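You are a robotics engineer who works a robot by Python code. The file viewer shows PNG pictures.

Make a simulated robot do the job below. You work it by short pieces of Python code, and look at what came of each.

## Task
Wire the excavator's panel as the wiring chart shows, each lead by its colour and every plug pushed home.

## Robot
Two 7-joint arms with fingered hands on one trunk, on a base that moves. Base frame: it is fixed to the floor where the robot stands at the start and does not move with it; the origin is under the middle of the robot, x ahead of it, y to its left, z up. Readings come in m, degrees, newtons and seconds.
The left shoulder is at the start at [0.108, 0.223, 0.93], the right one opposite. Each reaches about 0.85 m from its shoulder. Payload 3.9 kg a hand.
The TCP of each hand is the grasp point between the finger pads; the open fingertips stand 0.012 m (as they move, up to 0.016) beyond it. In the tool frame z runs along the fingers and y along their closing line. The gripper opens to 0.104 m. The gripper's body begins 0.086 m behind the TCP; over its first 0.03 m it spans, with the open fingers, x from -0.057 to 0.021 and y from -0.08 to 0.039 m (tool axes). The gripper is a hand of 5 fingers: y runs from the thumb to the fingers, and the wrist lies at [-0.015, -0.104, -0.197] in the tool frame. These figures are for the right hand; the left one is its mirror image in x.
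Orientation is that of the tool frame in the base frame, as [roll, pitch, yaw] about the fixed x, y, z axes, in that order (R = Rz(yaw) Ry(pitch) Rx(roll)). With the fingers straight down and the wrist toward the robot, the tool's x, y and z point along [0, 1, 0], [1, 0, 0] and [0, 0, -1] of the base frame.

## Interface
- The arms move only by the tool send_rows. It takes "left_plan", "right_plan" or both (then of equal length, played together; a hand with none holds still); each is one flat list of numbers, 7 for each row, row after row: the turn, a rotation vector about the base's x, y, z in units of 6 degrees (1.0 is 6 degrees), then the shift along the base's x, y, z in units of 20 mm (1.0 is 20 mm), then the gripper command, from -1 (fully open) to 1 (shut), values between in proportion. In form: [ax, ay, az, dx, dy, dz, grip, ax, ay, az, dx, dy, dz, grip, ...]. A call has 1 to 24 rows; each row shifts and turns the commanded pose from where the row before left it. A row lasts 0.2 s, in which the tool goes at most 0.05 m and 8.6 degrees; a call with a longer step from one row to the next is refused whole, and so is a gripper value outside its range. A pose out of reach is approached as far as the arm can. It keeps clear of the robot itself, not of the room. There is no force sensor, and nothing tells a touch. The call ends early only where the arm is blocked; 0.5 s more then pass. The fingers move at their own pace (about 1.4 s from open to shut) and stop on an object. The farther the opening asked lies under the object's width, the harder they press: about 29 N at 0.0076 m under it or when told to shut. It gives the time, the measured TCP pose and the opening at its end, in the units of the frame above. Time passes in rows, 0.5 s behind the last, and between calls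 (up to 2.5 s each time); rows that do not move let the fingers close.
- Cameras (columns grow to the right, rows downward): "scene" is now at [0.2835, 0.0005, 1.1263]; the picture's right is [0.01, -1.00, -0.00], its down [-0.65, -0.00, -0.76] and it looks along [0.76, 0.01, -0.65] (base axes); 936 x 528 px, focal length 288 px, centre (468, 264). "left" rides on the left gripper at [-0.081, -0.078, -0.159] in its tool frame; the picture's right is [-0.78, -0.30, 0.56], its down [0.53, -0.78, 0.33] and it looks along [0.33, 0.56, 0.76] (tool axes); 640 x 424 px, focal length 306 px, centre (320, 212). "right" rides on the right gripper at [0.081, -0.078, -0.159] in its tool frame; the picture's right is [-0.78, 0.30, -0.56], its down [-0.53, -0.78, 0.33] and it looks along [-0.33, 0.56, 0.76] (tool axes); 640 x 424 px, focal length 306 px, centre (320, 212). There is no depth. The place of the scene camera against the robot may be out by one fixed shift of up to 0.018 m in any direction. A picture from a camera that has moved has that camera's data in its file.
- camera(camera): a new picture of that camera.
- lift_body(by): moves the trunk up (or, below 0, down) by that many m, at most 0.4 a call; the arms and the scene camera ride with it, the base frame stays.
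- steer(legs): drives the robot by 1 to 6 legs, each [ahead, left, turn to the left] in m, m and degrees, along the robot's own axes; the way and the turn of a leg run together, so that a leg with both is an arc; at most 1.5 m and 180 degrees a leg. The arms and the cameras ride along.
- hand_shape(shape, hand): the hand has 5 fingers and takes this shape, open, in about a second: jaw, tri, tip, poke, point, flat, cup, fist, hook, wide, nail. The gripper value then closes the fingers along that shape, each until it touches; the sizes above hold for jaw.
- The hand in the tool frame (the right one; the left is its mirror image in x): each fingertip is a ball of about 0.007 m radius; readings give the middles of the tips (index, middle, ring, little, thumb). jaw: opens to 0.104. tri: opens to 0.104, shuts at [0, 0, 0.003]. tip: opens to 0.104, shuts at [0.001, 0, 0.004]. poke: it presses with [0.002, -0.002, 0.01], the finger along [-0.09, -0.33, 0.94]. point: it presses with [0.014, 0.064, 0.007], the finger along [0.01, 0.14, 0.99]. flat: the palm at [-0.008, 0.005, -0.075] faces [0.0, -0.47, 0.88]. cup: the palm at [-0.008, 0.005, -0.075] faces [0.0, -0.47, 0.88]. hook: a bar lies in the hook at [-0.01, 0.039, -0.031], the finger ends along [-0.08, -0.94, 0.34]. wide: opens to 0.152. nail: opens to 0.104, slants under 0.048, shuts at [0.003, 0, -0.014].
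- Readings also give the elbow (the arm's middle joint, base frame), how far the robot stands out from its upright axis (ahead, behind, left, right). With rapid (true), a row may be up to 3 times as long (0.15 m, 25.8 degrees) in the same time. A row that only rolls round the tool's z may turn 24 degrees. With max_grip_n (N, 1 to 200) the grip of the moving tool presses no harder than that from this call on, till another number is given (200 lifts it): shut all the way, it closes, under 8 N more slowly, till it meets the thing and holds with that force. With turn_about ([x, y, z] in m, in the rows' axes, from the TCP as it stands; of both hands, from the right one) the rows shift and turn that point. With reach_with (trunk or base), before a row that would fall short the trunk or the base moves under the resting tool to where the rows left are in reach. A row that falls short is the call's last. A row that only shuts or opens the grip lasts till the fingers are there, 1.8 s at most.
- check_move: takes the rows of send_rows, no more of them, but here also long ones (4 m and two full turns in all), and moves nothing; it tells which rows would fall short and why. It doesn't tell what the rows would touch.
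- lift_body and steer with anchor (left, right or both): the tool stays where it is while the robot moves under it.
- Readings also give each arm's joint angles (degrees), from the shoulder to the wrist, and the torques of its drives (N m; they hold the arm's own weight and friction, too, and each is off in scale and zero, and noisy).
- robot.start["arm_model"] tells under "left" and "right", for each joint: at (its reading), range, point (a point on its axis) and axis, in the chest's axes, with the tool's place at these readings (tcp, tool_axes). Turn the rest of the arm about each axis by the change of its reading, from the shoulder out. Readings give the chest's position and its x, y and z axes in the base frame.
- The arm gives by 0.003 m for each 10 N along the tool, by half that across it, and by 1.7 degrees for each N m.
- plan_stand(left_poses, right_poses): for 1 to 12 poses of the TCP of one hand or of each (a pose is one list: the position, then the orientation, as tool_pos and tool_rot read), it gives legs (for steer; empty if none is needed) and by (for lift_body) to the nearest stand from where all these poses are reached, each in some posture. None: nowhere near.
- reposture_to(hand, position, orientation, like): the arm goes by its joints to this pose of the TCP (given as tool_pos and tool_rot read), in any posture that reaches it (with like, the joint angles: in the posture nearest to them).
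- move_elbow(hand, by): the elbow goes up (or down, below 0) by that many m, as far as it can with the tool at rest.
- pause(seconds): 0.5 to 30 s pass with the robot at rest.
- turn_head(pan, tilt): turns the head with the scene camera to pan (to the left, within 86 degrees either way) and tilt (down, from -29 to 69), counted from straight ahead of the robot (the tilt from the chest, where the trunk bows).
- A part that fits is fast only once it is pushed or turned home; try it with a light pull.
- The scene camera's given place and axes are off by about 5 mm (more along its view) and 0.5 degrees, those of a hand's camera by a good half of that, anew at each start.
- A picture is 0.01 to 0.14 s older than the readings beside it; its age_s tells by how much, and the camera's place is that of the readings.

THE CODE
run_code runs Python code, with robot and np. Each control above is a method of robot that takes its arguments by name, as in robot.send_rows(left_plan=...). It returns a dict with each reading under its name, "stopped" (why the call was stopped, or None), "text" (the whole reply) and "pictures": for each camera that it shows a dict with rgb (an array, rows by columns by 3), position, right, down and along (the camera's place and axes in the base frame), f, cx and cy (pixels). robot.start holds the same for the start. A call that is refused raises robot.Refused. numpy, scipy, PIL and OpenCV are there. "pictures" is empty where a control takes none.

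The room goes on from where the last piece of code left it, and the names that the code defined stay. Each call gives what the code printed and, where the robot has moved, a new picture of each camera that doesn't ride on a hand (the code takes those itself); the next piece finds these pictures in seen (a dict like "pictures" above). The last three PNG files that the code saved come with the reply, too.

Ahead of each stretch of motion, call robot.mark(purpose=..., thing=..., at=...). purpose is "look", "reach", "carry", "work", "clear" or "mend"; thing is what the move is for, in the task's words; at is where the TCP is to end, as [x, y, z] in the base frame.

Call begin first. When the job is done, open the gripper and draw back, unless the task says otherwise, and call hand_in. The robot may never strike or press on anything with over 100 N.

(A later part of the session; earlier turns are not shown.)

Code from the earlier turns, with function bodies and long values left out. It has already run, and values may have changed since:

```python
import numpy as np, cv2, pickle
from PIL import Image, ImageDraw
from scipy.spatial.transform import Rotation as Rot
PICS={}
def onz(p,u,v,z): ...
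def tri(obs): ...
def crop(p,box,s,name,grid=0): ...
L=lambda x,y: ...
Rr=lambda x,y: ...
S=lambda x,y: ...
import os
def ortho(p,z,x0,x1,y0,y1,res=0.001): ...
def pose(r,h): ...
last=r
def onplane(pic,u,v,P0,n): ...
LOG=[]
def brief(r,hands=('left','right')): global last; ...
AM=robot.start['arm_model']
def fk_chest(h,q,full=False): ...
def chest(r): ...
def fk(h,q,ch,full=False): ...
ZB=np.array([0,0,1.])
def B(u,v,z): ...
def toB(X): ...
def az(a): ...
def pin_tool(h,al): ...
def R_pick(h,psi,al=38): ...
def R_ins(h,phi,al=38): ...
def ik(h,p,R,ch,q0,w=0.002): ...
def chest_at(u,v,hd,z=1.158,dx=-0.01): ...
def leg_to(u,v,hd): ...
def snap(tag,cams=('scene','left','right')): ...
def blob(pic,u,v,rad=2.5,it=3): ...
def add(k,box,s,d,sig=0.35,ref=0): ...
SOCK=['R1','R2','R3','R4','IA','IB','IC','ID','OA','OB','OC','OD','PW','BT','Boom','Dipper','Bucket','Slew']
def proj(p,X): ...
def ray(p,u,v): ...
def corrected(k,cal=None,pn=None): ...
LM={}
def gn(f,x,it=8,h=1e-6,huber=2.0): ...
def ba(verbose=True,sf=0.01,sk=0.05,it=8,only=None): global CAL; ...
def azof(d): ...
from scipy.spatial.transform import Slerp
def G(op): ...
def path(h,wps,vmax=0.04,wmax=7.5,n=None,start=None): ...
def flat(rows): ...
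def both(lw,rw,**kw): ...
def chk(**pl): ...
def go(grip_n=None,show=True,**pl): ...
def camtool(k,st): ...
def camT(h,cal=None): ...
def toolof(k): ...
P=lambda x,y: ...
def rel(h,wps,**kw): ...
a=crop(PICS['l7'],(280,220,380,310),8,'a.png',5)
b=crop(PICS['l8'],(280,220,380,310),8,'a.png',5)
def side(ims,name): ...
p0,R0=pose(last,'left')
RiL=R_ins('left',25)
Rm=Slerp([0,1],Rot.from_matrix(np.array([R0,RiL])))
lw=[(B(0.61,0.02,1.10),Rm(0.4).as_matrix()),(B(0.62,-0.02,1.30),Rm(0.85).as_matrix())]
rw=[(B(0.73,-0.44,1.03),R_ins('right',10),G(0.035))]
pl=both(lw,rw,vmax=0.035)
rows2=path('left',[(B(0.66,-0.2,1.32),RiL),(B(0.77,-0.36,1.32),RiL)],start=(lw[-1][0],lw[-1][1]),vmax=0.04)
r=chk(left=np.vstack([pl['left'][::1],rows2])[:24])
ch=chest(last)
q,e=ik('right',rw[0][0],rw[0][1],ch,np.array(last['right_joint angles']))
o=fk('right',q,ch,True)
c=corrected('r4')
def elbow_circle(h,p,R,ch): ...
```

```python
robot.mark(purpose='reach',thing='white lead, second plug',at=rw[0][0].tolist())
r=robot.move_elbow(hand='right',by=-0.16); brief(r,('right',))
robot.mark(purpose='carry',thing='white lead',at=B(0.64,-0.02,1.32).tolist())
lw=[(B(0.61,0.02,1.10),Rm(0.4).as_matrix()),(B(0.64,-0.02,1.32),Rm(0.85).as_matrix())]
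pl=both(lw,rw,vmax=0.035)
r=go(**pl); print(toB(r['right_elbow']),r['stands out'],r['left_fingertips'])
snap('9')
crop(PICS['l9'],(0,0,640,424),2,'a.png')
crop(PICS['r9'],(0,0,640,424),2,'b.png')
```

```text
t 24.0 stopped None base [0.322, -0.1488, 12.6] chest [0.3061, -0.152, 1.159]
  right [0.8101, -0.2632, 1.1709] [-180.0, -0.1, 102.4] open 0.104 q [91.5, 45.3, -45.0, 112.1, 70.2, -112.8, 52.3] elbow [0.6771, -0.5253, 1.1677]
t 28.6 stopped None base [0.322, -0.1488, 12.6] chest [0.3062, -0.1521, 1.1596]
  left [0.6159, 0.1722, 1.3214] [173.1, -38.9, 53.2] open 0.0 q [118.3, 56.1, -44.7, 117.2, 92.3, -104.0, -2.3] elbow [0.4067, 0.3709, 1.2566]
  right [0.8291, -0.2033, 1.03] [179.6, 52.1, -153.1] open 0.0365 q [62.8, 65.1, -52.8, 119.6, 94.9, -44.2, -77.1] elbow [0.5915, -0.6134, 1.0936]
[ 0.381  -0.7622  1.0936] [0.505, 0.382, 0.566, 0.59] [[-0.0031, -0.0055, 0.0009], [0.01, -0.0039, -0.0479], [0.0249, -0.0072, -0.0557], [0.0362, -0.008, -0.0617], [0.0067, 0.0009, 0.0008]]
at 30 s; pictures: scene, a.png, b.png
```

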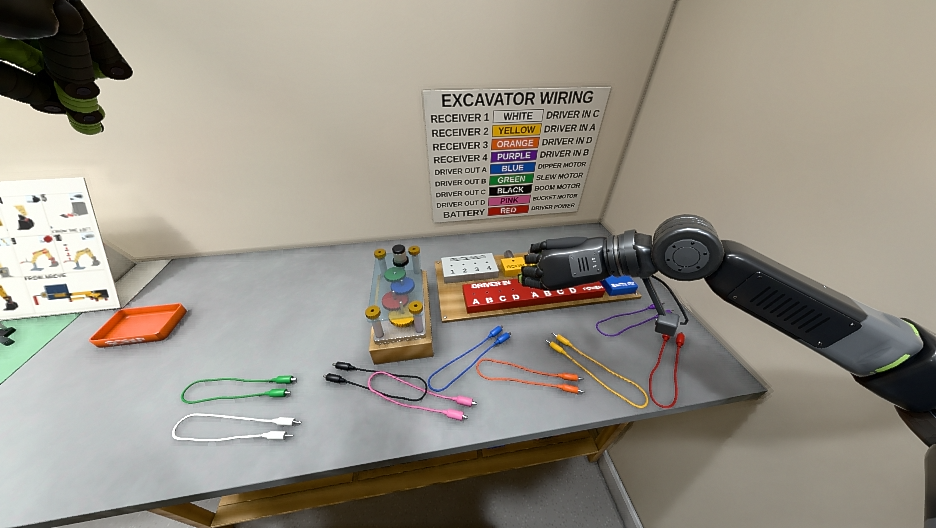

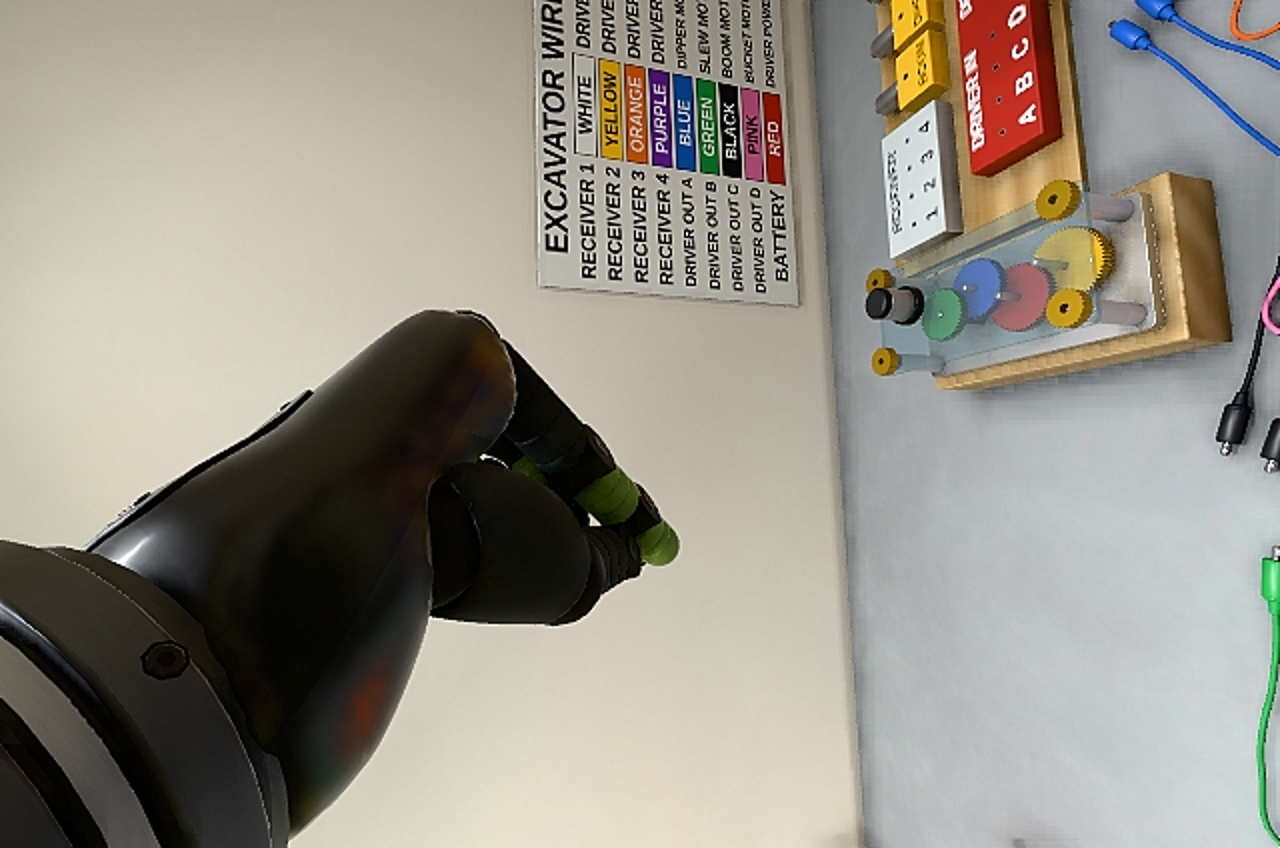

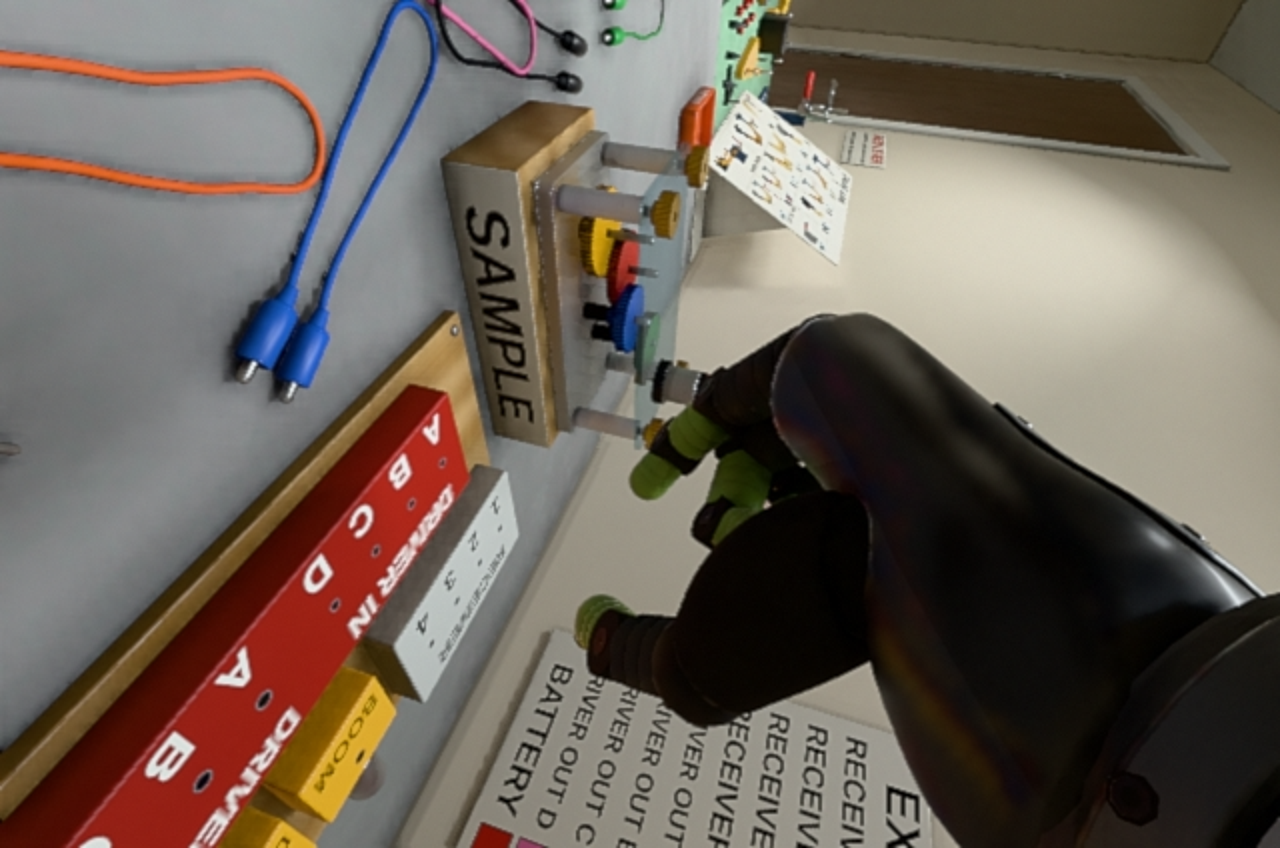

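```python
def jac(h,q,ch):
    p,R,P,A=fk(h,q,ch,True); return np.vstack([np.cross(A,p-P).T,A.T]),p,R,P
def sim(h,rows,q0=None,ch=None,W=None,start=None):
    q=np.array(last[h+'_joint angles'] if q0 is None else q0,float); ch=ch or chest(last); lo,hi=np.array(AM[h]['range']).T
    p,R=fk(h,q,ch); out=[]; W=np.ones(7) if W is None else W
    for row in rows:
        for s in range(3):
            p=p+row[3:6]*0.02/3; R=Rot.from_rotvec(row[:3]*6/3,degrees=True).as_matrix()@R
            for it in range(2):
                J,pp,RR,P=jac(h,q,ch); e=np.r_[p-pp,Rot.from_matrix(R@RR.T).as_rotvec()]; w=W.copy()
                for _ in range(3):
                    Jw=J*w; dq=np.degrees(w*(Jw.T@np.linalg.solve(Jw@Jw.T+1e-6*np.eye(6),e)))
                    bad=((q+dq<lo)|(q+dq>hi))&(w>0)
                    if not bad.any(): break
                    w[bad]=0
                q=np.clip(q+dq,lo,hi)
        J,pp,RR,P=jac(h,q,ch); out.append((q.copy(),toB(P[3]),toB(P[5]),np.linalg.norm(p-pp)))
    return out
o=sim('right',pl['right'],LOG[-2]['right_joint angles']); print(o[-1][0].round(),o[-1][1],last['right_joint angles'],toB(last['right_elbow']))
o=sim('left',pl['left'],LOG[-2]['left_joint angles']); print(o[-1][0].round(),o[-1][1],last['left_joint angles'],toB(last['left_elbow']))
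print([ (l['t'],l['left_opening']) for l in LOG[-4:]])
crop(PICS['s9'],(160,400,320,460),10,'a.png',10)
crop(PICS['r9'],(0,130,300,424),5,'b.png',10)
crop(PICS['l9'],(420,0,640,240),6,'c.png',10)
```

```text
[ 58.  63. -46. 119.  93. -48. -77.] [ 0.3799 -0.758   1.0763] [62.8, 65.1, -52.8, 119.6, 94.9, -44.2, -77.1] [ 0.381  -0.7622  1.0936]
[ 119.   56.  -46.  117.   93. -103.   -3.] [0.4918 0.232  1.2565] [118.3, 56.1, -44.7, 117.2, 92.3, -104.0, -2.3] [0.499  0.2323 1.2566]
[(21.0, 0.0073), (22.3, 0.0065), (24.0, 0.0071), (28.6, 0.0)]
at 30 s; pictures: a.png, b.png, c.png
```

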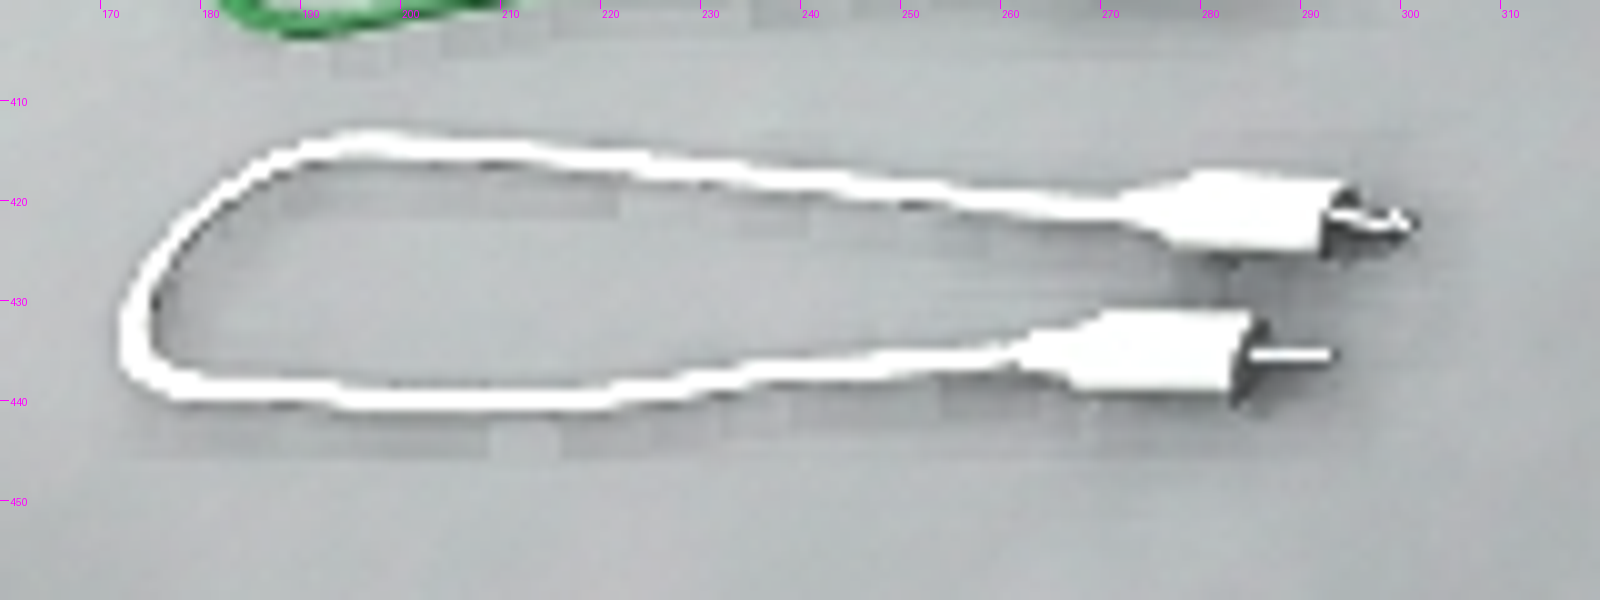

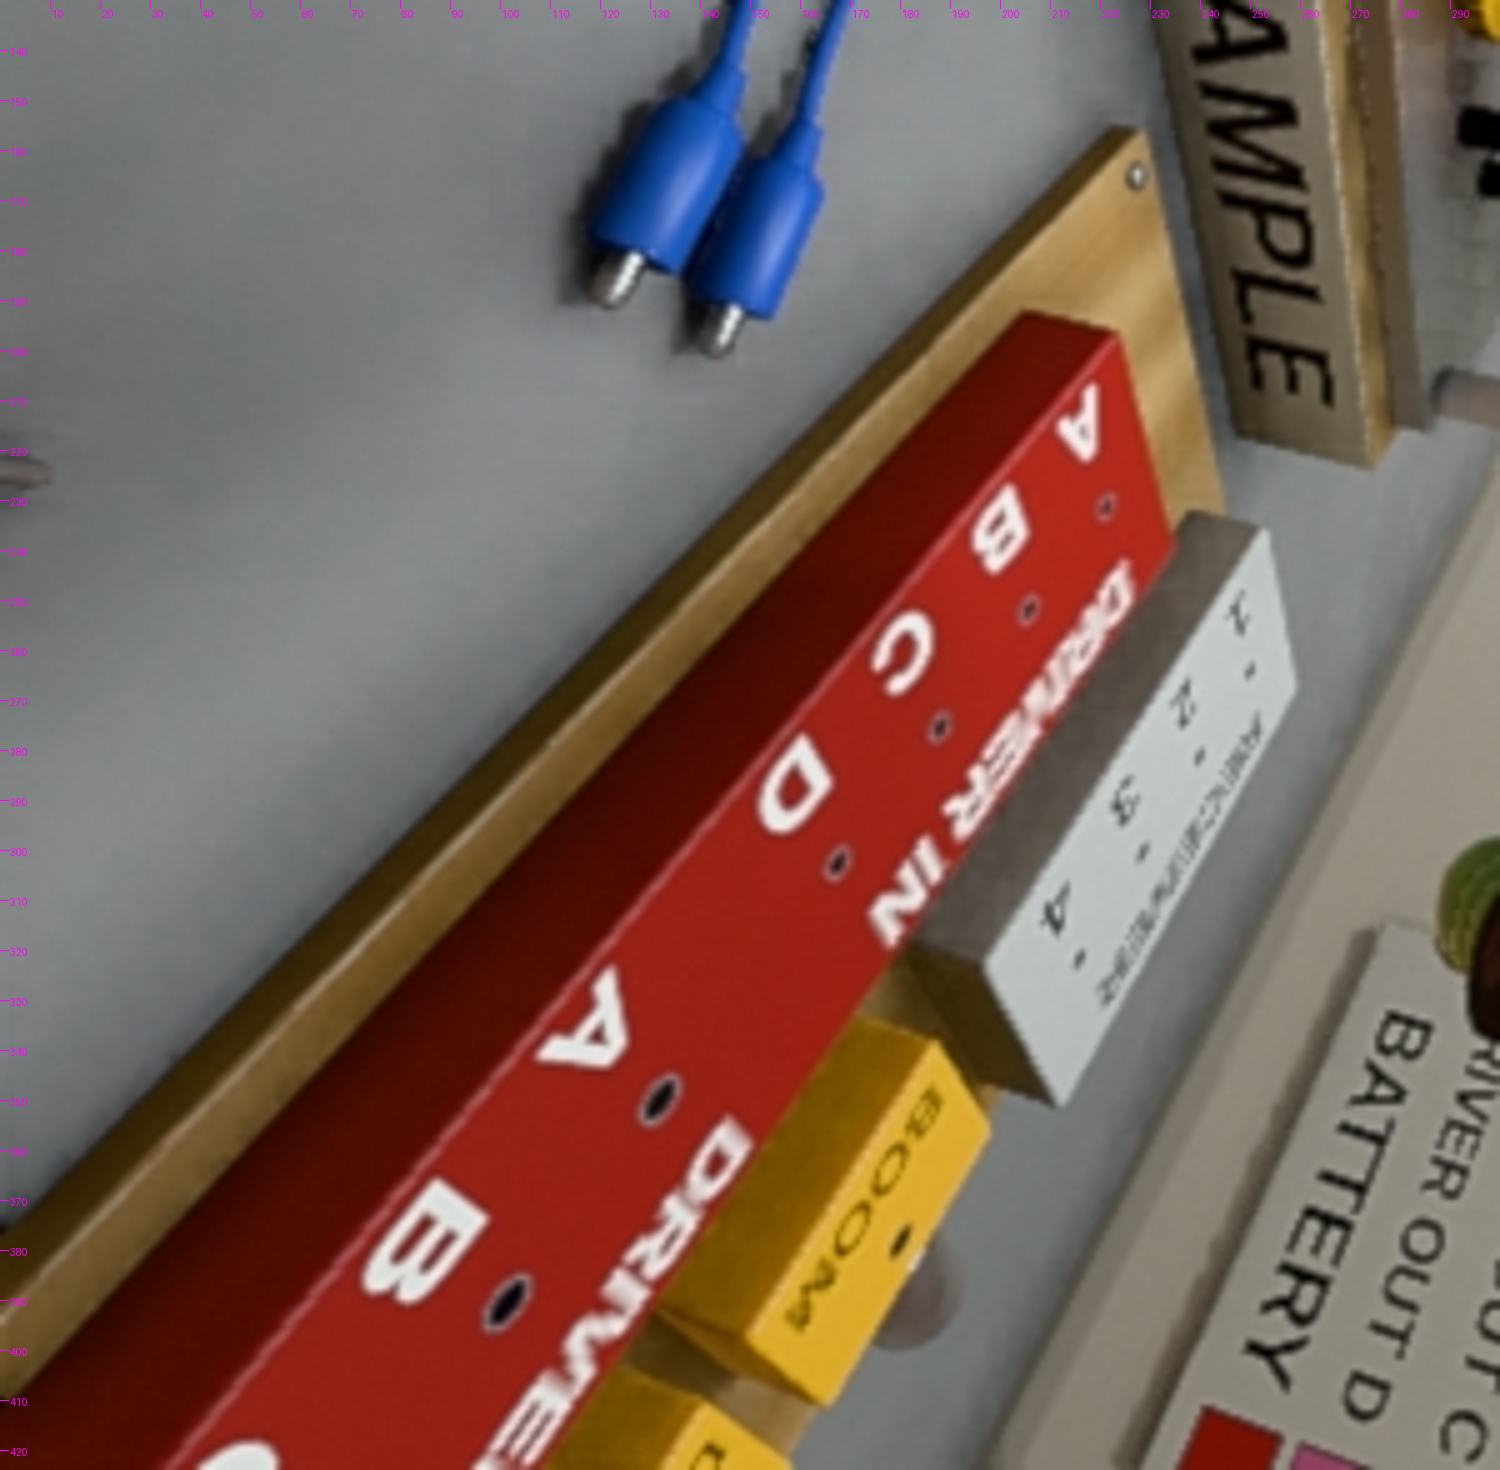

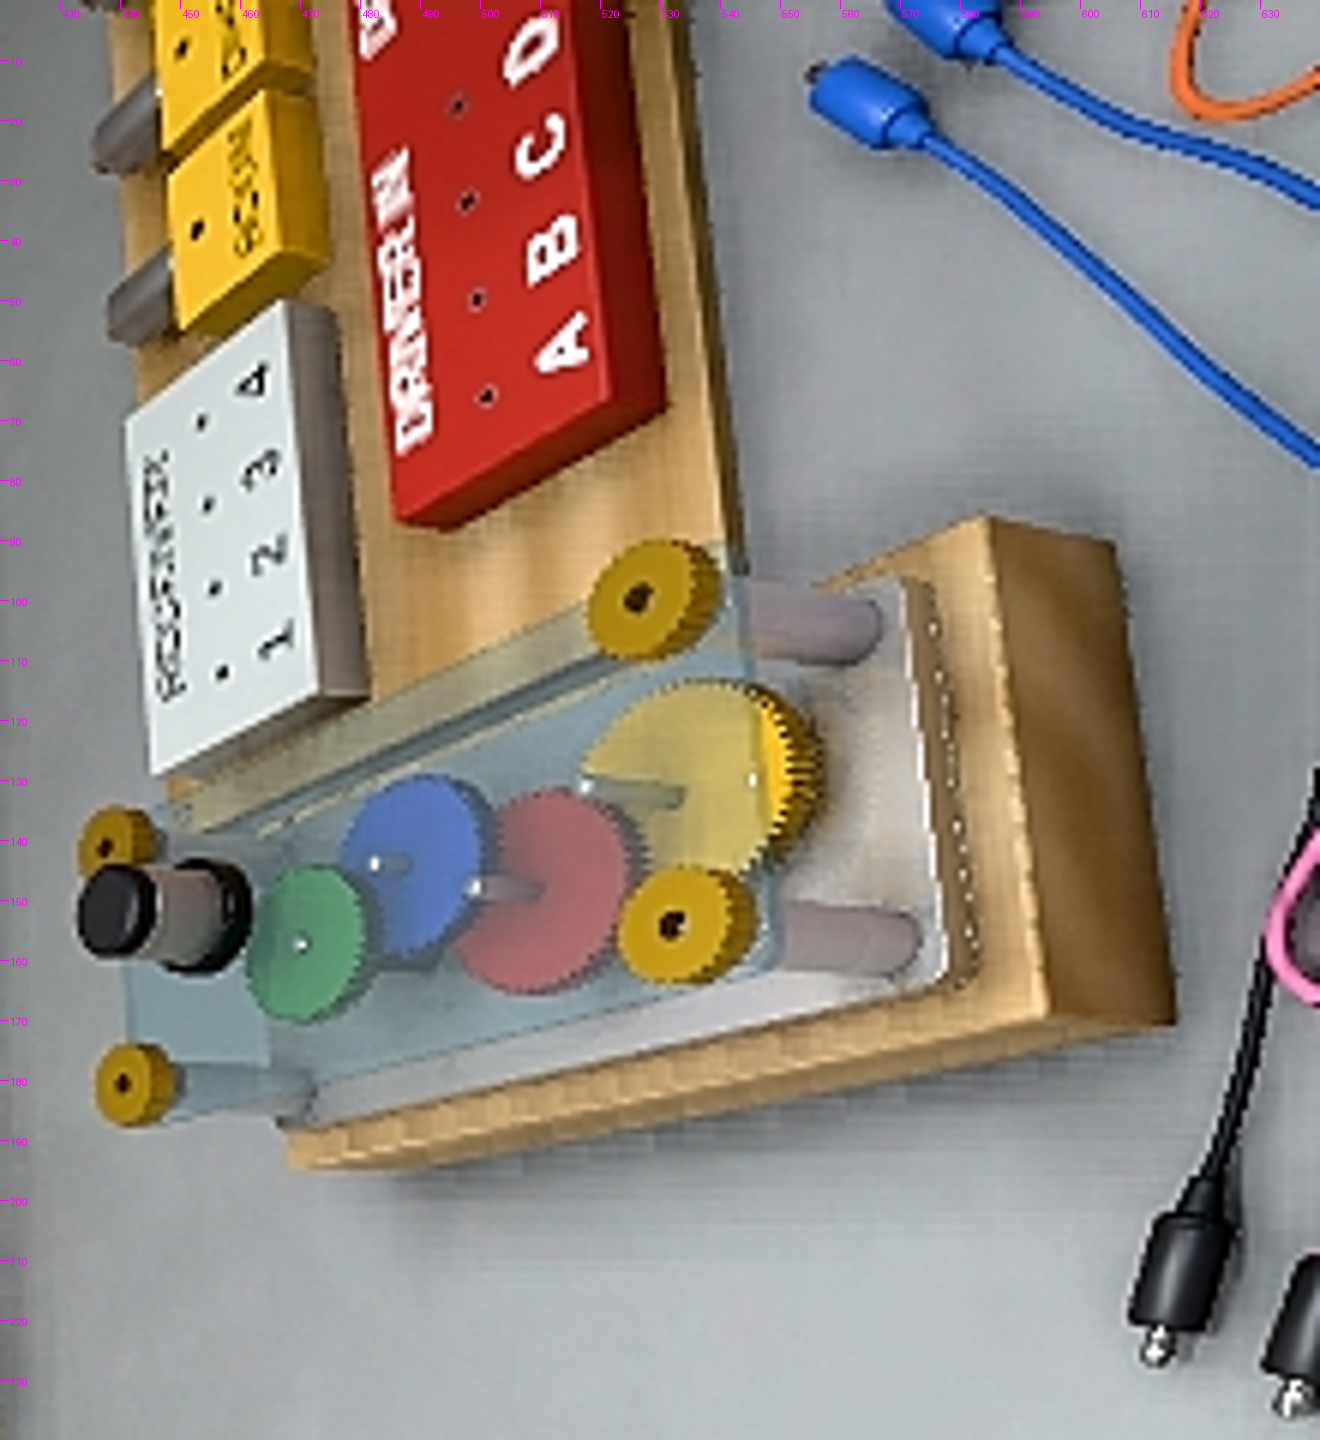

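```python
for l in LOG[-6:]: print(l['t'],l['left_opening'],l['left_fingertips'][0],l['left_fingertips'][4],l['left_fingertips'][1],l['left_joint torques'])
add('r9',(0,130),5,dict(R1=(1250,670),R2=(1200,757),R3=(1143,852),R4=(1080,959),IA=(1106,506),IB=(1029,609),IC=(940,726),ID=(838,863),Boom=(900,1240)),0.2,2.2)
add('r9',(0,130),5,dict(OA=(659,1100),OB=(508,1303)),0.25)
add('r9',(0,130),5,dict(b1=(759,240),b2=(668,186)),0.6)
add('l9',(420,0),6,dict(R1=(222,673),R2=(215,588),R3=(208,504),R4=(201,421),IA=(486,396),IB=(477,299),IC=(468,201),ID=(458,105),Boom=(197,229),Dipper=(181,48),kFR=(639,598),kFL=(672,925),kBL=(122,1083),kBR=(105,847)),0.2,2.4)
add('l9',(420,0),6,dict(b1=(864,104),k1=(1182,1270)),0.4)
sd=ba(sf=0.0003,sk=0.0003)
for n in SOCK: print(n,toB(LM[n]),(sd[n]*1000).round(1))
print(toB(LM['w2']))
c=corrected('s9'); P=lambda x,y:onz(c,160+x/10,400+y/10,LM['w2'][2])
print(toB(P(1167,350)),toB(P(1263,212)),azof(P(1337,354)-P(1020,352)))
```

```text
18.5 0.0193 [-0.0002, 0.017, 0.0044] [0.0002, -0.018, 0.0034] [0.0095, -0.0044, -0.0467] [2.48, 4.84, 5.09, 0.74, 0.27, 0.37, -0.02]
19.9 0.0196 [0.0005, 0.0153, 0.0041] [0.0002, -0.018, 0.0034] [0.0095, -0.0044, -0.0467] [2.12, 3.91, 3.69, 1.41, 0.02, 0.39, -0.1]
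21.0 0.0073 [-0.001, 0.0097, 0.0053] [-0.0013, -0.0135, 0.0032] [0.0095, -0.0044, -0.0467] [3.02, 4.67, 3.9, 0.94, 0.1, 0.43, -0.15]
22.3 0.0065 [-0.0034, 0.0068, 0.004] [-0.0006, -0.0113, 0.0015] [0.0088, -0.0026, -0.0565] [3.49, 4.37, 4.5, 0.76, 0.34, 0.67, -0.08]
24.0 0.0071 [-0.0007, 0.008, 0.0035] [-0.0016, -0.0112, 0.0027] [0.0093, -0.0022, -0.0591] [2.42, 3.8, 4.58, 0.78, 0.32, 0.66, -0.04]
28.6 0.0 [-0.0031, -0.0055, 0.0009] [0.0067, 0.0009, 0.0008] [0.01, -0.0039, -0.0479] [7.54, -1.9, 2.55, -3.66, -0.71, 0.75, 0.03]
chi2 109.0 dof 279
left [ 0.3  0.8 -4.9] [ 0.15  0.08 -0.33] [-0.  0.] sd [0.9 0.8 1.2] [0.08 0.08 0.1 ] [0.0003 0.0003]
right [-0.6 -2.4  3.7] [-0.15 -0.06 -0.34] [ 0. -0.] sd [0.9 0.7 1.1] [0.1  0.08 0.09] [0.0003 0.0003]
scene [-3.1  1.4 -4.4] [-0.3   0.3   0.24] [-0. -0.] sd [4.  4.2 4.2] [0.1  0.1  0.09] [0.0003 0.0003]
shift [-0.0138 -0.0005  0.0038]
l0 rms 0.24 pn [-0.1 -0.3  0.5] [-0.01 -0.1  -0.04] []
l4 rms 0.14 pn [ 0.2  0.  -0. ] [-0.    0.01  0.03] []
l5 rms 0.23 pn [ 0.3 -0.1 -0.3] [ 0.    0.   -0.01] []
l9 rms 0.11 pn [-0.3  0.5 -0. ] [0.01 0.03 0.07] []
r0 rms 0.28 pn [0.2 0.1 0.2] [ 0.01 -0.04  0.04] [('p1', array([1.3, 0.4]))]
r4 rms 0.13 pn [-0.1 -0.2 -0.4] [-0.05  0.06  0.05] []
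r9 rms 0.22 pn [-0.2  0.  -0. ] [ 0.05  0.04 -0.04] []
s0 rms 0.18 pn [ 0.3  0.  -0.1] [-0.03 -0.   -0.  ] []
s4 rms 0.14 pn [-0.3 -0.2  0.1] [ 0.01  0.01 -0.  ] []
s5 rms 0.12 pn [-0.   0.1  0. ] [ 0.02  0.01 -0.  ] []
R1 [ 0.9512 -0.3142  0.8866] [0.9 0.8 1. ]
R2 [ 0.9506 -0.346   0.8866] [0.9 0.8 1. ]
R3 [ 0.9501 -0.378   0.8866] [0.9 0.8 1. ]
R4 [ 0.9496 -0.41    0.8866] [1.  0.8 1. ]
IA [ 0.8378 -0.3519  0.8865] [0.7 0.7 0.9]
IB [ 0.8372 -0.3839  0.8865] [0.7 0.7 0.9]
IC [ 0.8365 -0.416   0.8865] [0.8 0.7 0.9]
ID [ 0.8361 -0.4479  0.8865] [0.8 0.7 0.9]
OA [ 0.8351 -0.4939  0.8865] [0.8 0.8 0.9]
OB [ 0.8346 -0.5257  0.8865] [0.9 0.8 0.9]
OC [ 0.8339 -0.5576  0.8865] [0.9 0.9 0.9]
OD [ 0.8334 -0.5898  0.8865] [1.  0.9 0.9]
PW [ 0.8322 -0.6418  0.8865] [1.1 1.  0.9]
BT [ 0.8312 -0.7202  0.8888] [8.9 4.6 6.8]
Boom [ 0.9429 -0.4818  0.8867] [1.1 0.8 1. ]
Dipper [ 0.9417 -0.5535  0.8867] [1.2 0.9 1. ]
Bucket [ 0.9402 -0.6255  0.8867] [1.3 1.  1. ]
Slew [ 0.9389 -0.6973  0.8867] [1.4 1.2 1. ]
[0.5973 0.0212 0.8582]
[0.6049 0.022  0.8582] [0.625  0.013  0.8582] -100.54619607166477
at 30 s; pictures: none, as the robot has not moved
```

```python
w2=P(1167,350); psi=azof(P(1337,354)-P(1020,352)); Rg=R_pick('left',psi); pre=w2-Rg[:,2]*0.05
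robot.mark(purpose='mend',thing='white lead, first plug',at=w2.tolist())
r=robot.move_elbow(hand='right',by=-0.13); brief(r,('right',)); print(toB(r['right_elbow']),r['stands out'])
rows=path('left',[(pre+ZB*0.12,Slerp([0,1],Rot.from_matrix(np.array([pose(last,'left')[1],Rg])))(0.85).as_matrix(),G(0.02),0.042),(pre,Rg,G(0.020),0.035)])
print(len(rows),sim('left',rows)[-1])
r=go(left=rows); print(r['left_fingertips'])
snap('10',('scene','left'))
crop(PICS['l10'],(270,200,400,310),10,'b.png',5)
```

```text
t 31.5 stopped None base [0.322, -0.1488, 12.6] chest [0.3067, -0.1514, 1.1575]
  right [0.8288, -0.2029, 1.0291] [-179.9, 52.1, -152.4] open 0.0365 q [37.7, 40.0, -11.9, 119.6, 79.8, -76.0, -78.9] elbow [0.5992, -0.527, 0.9594]
[ 0.4142 -0.6821  0.9594] [0.505, 0.383, 0.565, 0.508]
15 (array([ 75.9258, 103.8175, -99.3861, 123.7385, 124.3771, -24.6794,  -5.6897]), array([0.2734, 0.3098, 1.1693]), array([0.528 , 0.2025, 1.0444]), np.float64(4.816936686712657e-08))
t 35.2 stopped None base [0.322, -0.1488, 12.6] chest [0.3057, -0.15, 1.1572]
  left [0.5666, 0.2323, 0.8966] [-179.9, 37.9, 96.8] open 0.0207 q [73.1, 103.6, -96.9, 123.6, 125.6, -24.3, -6.7] elbow [0.1761, 0.3788, 1.1753]
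[[0.0004, 0.017, 0.0035], [0.0085, -0.003, -0.047], [0.0249, -0.0072, -0.0557], [0.0362, -0.008, -0.0617], [0.0005, -0.0178, 0.0037]]
at 35 s; pictures: scene, b.png
```

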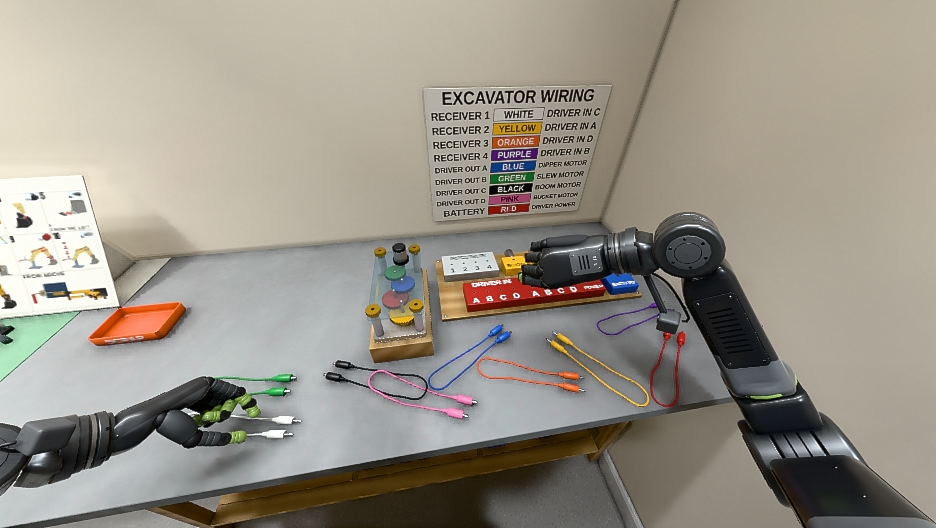

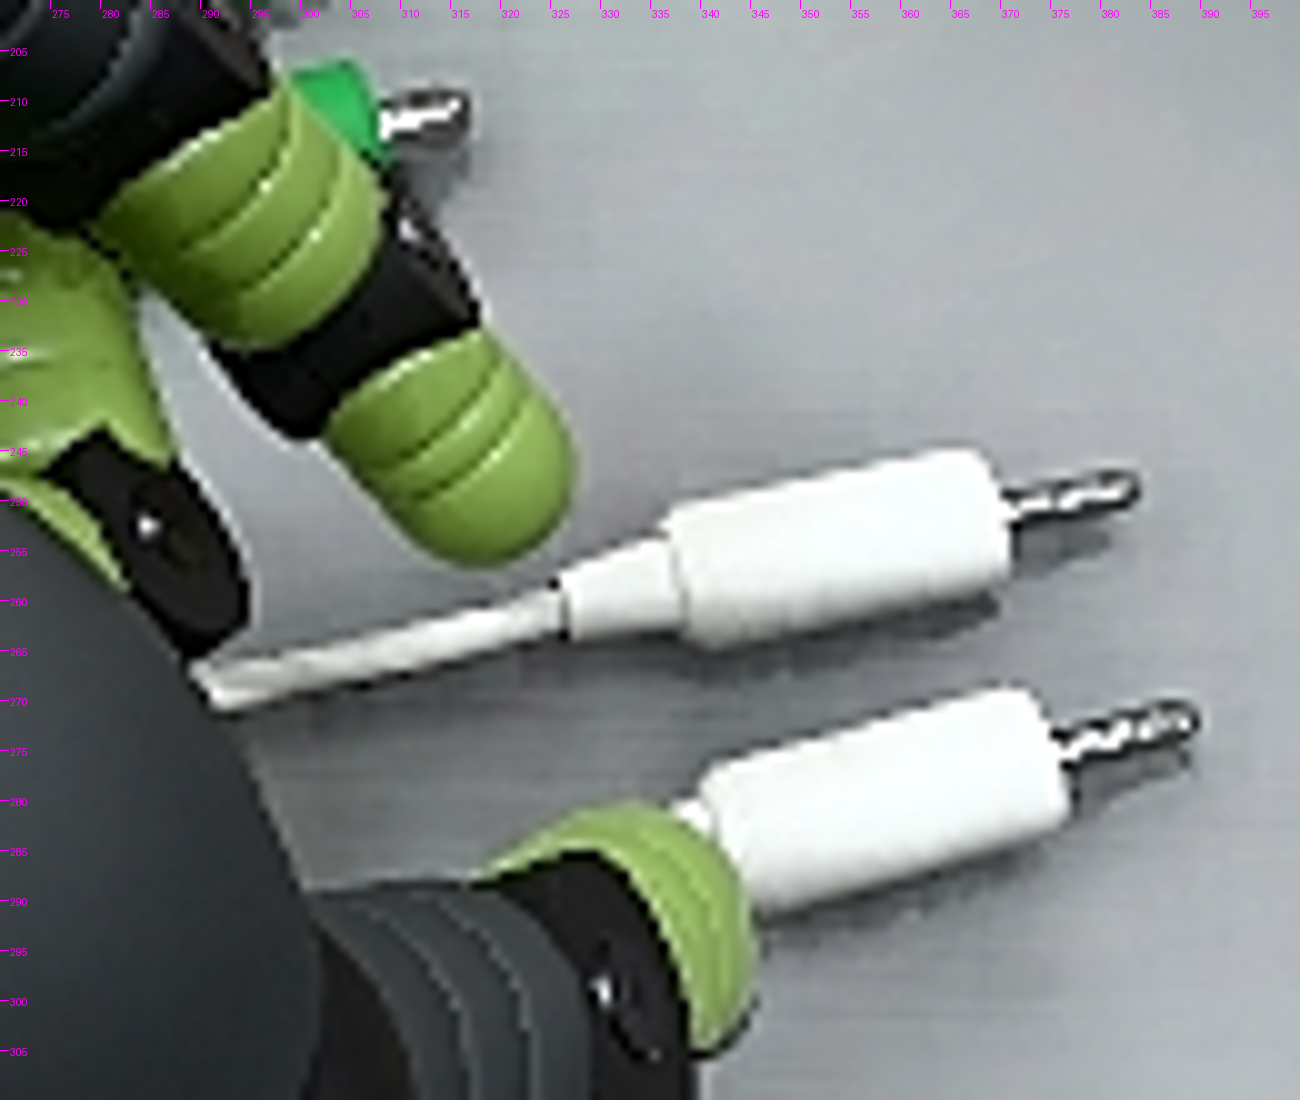

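```python
ZP=LM['w2'][2]
c=corrected('l10'); P=lambda x,y:onz(c,270+x/10,200+y/10,ZP)
w2=P(888,800); t,R=toolof('l10'); print(toB(w2),R.T@(w2-t),R.T@(P(835,548)-t),azof(P(1198,717)-w2),azof(R[:,2]),t,pose(last,'left')[0])
t=(t+pose(last,'left')[0])/2
d=R@(R.T@(w2-toolof('l10')[0])-[0.0009,0.0025,0.0052]); d[2]=0.8610-t[2]
f=az(psi); y=R[:,1]
rows=rel('left',[(d-f*0.022-y*0.0035+ZB*0.002,None,None,0.016),(d-f*0.015+y*0.0015+ZB*0.0005,None,None,0.005),(d,None,None,0.007)])
print(rows.round(2))
r=go(left=rows); print(r['left_fingertips'],r['left_joint torques'])
snap('11',('scene','left'))
side([crop(PICS['l11'],(270,200,380,320),7,'a.png',5),crop(PICS['s11'],(235,395,315,465),11,'b.png',10)],'b.png'); os.remove('a.png')
```

```text
[0.604  0.0214 0.8582] [-0.      0.0002  0.0509] [-0.003   0.0217  0.0532] -101.1703810418163 -100.87003515207434 [0.5662 0.2321 0.8983] [0.5666 0.2323 0.8966]
[[ 0.    0.    0.   -0.11 -0.08 -0.55  0.62]
 [ 0.    0.    0.   -0.11 -0.15 -0.81  0.62]
 [ 0.    0.    0.   -0.03 -0.15 -0.36  0.62]
 [ 0.    0.    0.    0.14 -0.15 -0.05  0.62]
 [ 0.    0.    0.    0.15 -0.17 -0.02  0.62]
 [ 0.    0.    0.    0.01 -0.25 -0.01  0.62]
 [ 0.    0.    0.    0.   -0.33 -0.01  0.62]
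 [ 0.    0.    0.    0.   -0.17 -0.    0.62]]
t 37.3 stopped None base [0.322, -0.1488, 12.6] chest [0.3053, -0.1501, 1.1572]
  left [0.5683, 0.207, 0.8626] [180.0, 37.9, 96.8] open 0.0166 q [68.2, 99.1, -99.8, 125.2, 119.9, -14.9, -4.0] elbow [0.1942, 0.3883, 1.1683]
[[0.0004, 0.0171, 0.0054], [0.009, -0.0039, -0.0466], [0.0249, -0.0072, -0.0557], [0.0362, -0.008, -0.0617], [-0.0006, -0.0172, 0.002]] [1.15, 4.62, 2.77, 1.36, -0.17, -0.03, -0.2]
at 38 s; pictures: scene, b.png
```

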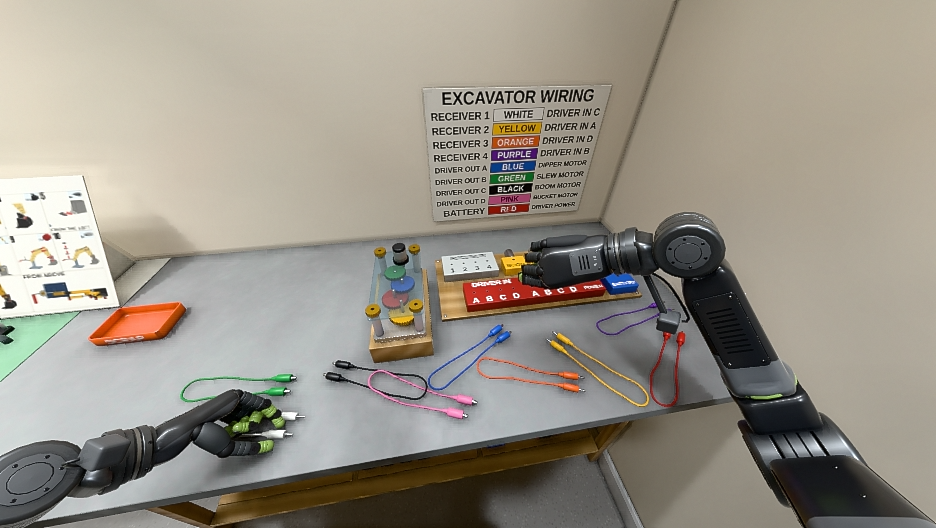

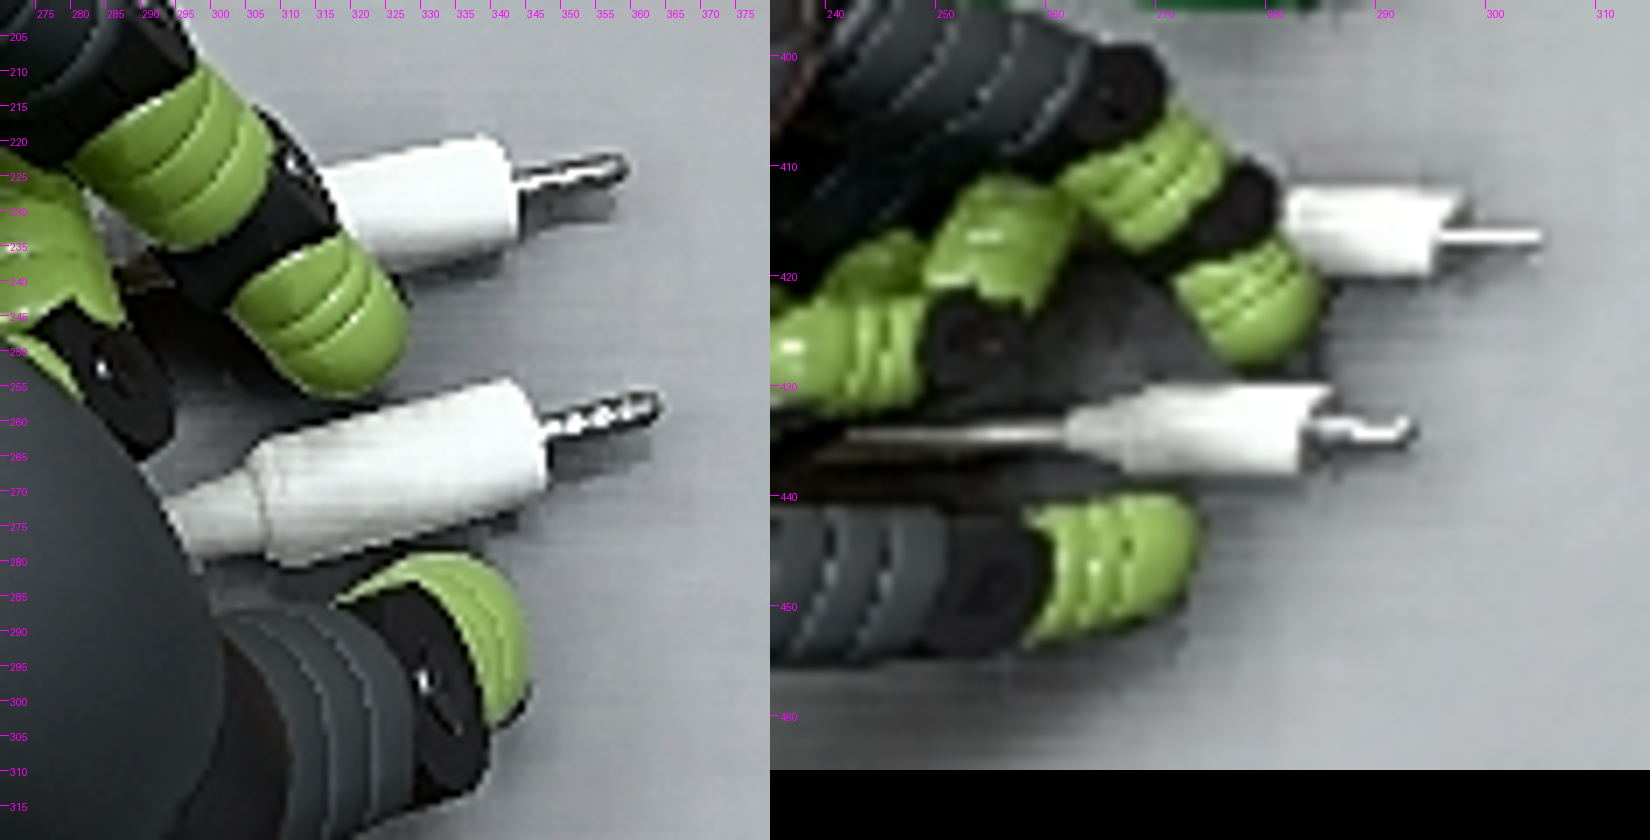

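```python
r=go(left=np.array([[0,0,0,0,0,0,1.0]]),grip_n=6); print(r['left_fingertips'])
snap('12',('left','scene'))
robot.mark(purpose='carry',thing='white lead',at=B(0.8,-0.3,1.36).tolist())
r=go(left=rel('left',[(ZB*0.012,None,None,0.006)])); print(r['left_fingertips'])
snap('13',('scene','left'))
side([crop(PICS['l12'],(280,220,380,310),8,'b.png',5),crop(PICS['l13'],(280,220,380,310),8,'b.png',5)],'a.png')
side([crop(PICS['s12'],(235,400,305,460),11,'b.png',10),crop(PICS['s13'],(235,400,305,460),11,'b.png',10)],'b.png')
```

```text
t 38.2 stopped None base [0.322, -0.1488, 12.6] chest [0.3055, -0.1504, 1.1573]
  left [0.5674, 0.2057, 0.8618] [180.0, 37.9, 96.8] open 0.0042 q [68.2, 99.1, -99.9, 125.2, 120.0, -14.8, -4.0] elbow [0.198, 0.3865, 1.1652]
[[-0.0006, 0.0099, 0.0053], [0.009, -0.0039, -0.0466], [0.0249, -0.0072, -0.0557], [0.0362, -0.008, -0.0617], [-0.0005, -0.0133, 0.0027]]
t 39.5 stopped None base [0.322, -0.1488, 12.6] chest [0.3057, -0.1501, 1.1572]
  left [0.5671, 0.2036, 0.8724] [-179.9, 37.9, 96.8] open 0.0034 q [67.7, 100.1, -97.6, 126.5, 117.5, -16.2, -0.5] elbow [0.1933, 0.384, 1.1699]
[[-0.0006, 0.0092, 0.0058], [0.0083, -0.0028, -0.0538], [0.025, -0.0063, -0.0624], [0.0363, -0.0066, -0.0671], [-0.0005, -0.0133, 0.0027]]
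at 39 s; pictures: scene, a.png, b.png
```

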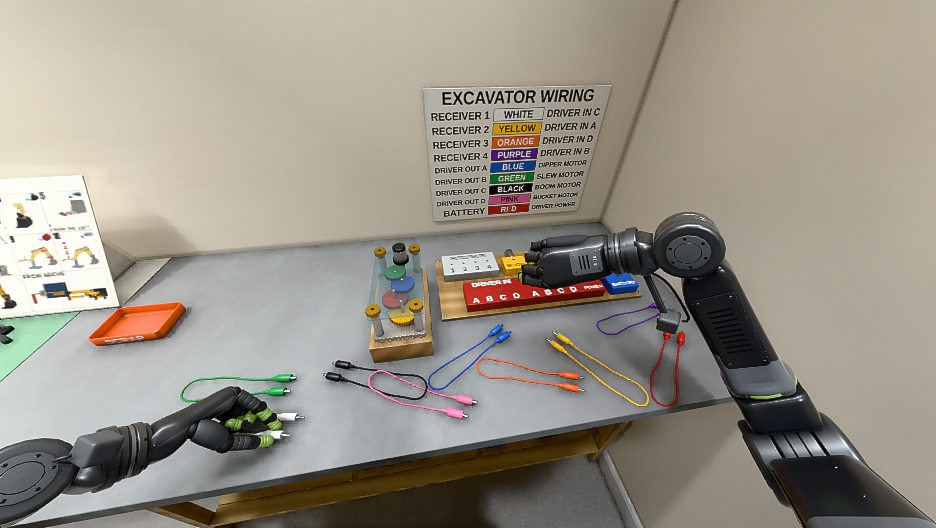

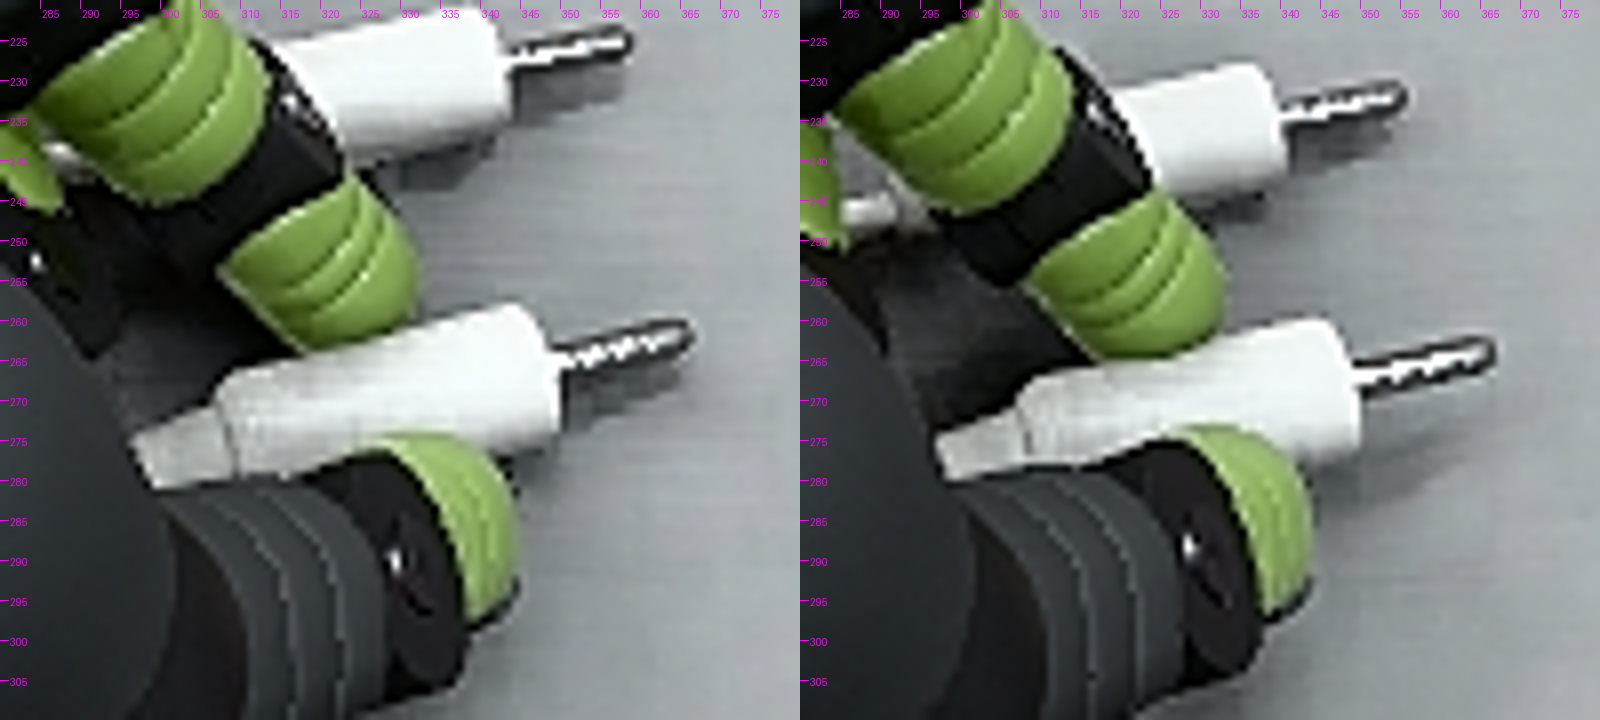

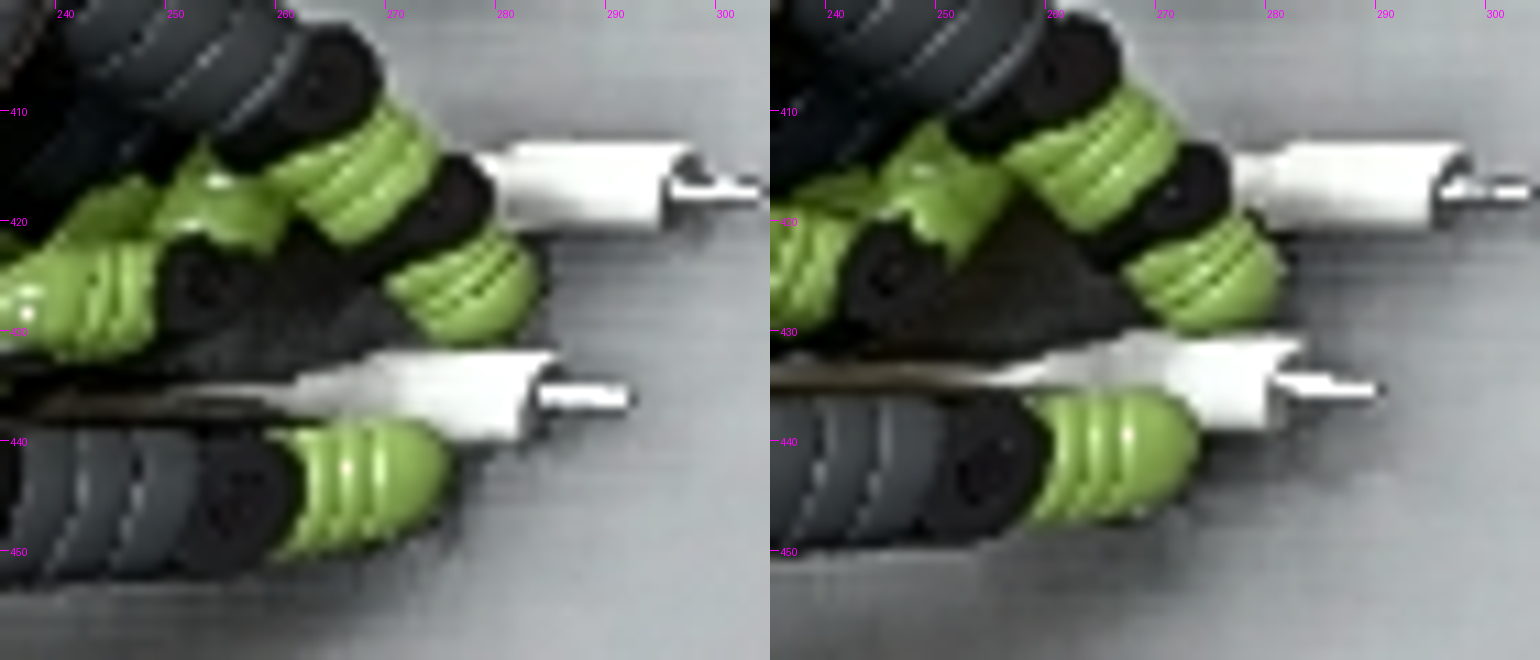

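```python
r=go(left=rel('left',[(ZB*0.04,None,None,0.005)]),grip_n=6); print(r['left_fingertips'])
snap('14',('scene','left'))
side([crop(PICS['l13'],(280,220,380,310),8,'b.png',5),crop(PICS['l14'],(280,220,380,310),8,'b.png',5)],'a.png')
crop(PICS['s14'],(160,380,310,460),9,'b.png',10)
```

```text
t 41.6 stopped None base [0.322, -0.1488, 12.6] chest [0.3057, -0.1504, 1.1591]
  left [0.5673, 0.205, 0.9114] [-179.9, 37.9, 96.8] open 0.0028 q [74.2, 103.5, -96.2, 129.2, 113.2, -22.9, 7.8] elbow [0.1753, 0.3772, 1.1718]
[[-0.0006, 0.0092, 0.0058], [0.0083, -0.0028, -0.0538], [0.025, -0.0063, -0.0624], [0.0363, -0.0066, -0.0671], [-0.0005, -0.0133, 0.0027]]
at 42 s; pictures: scene, a.png, b.png
```

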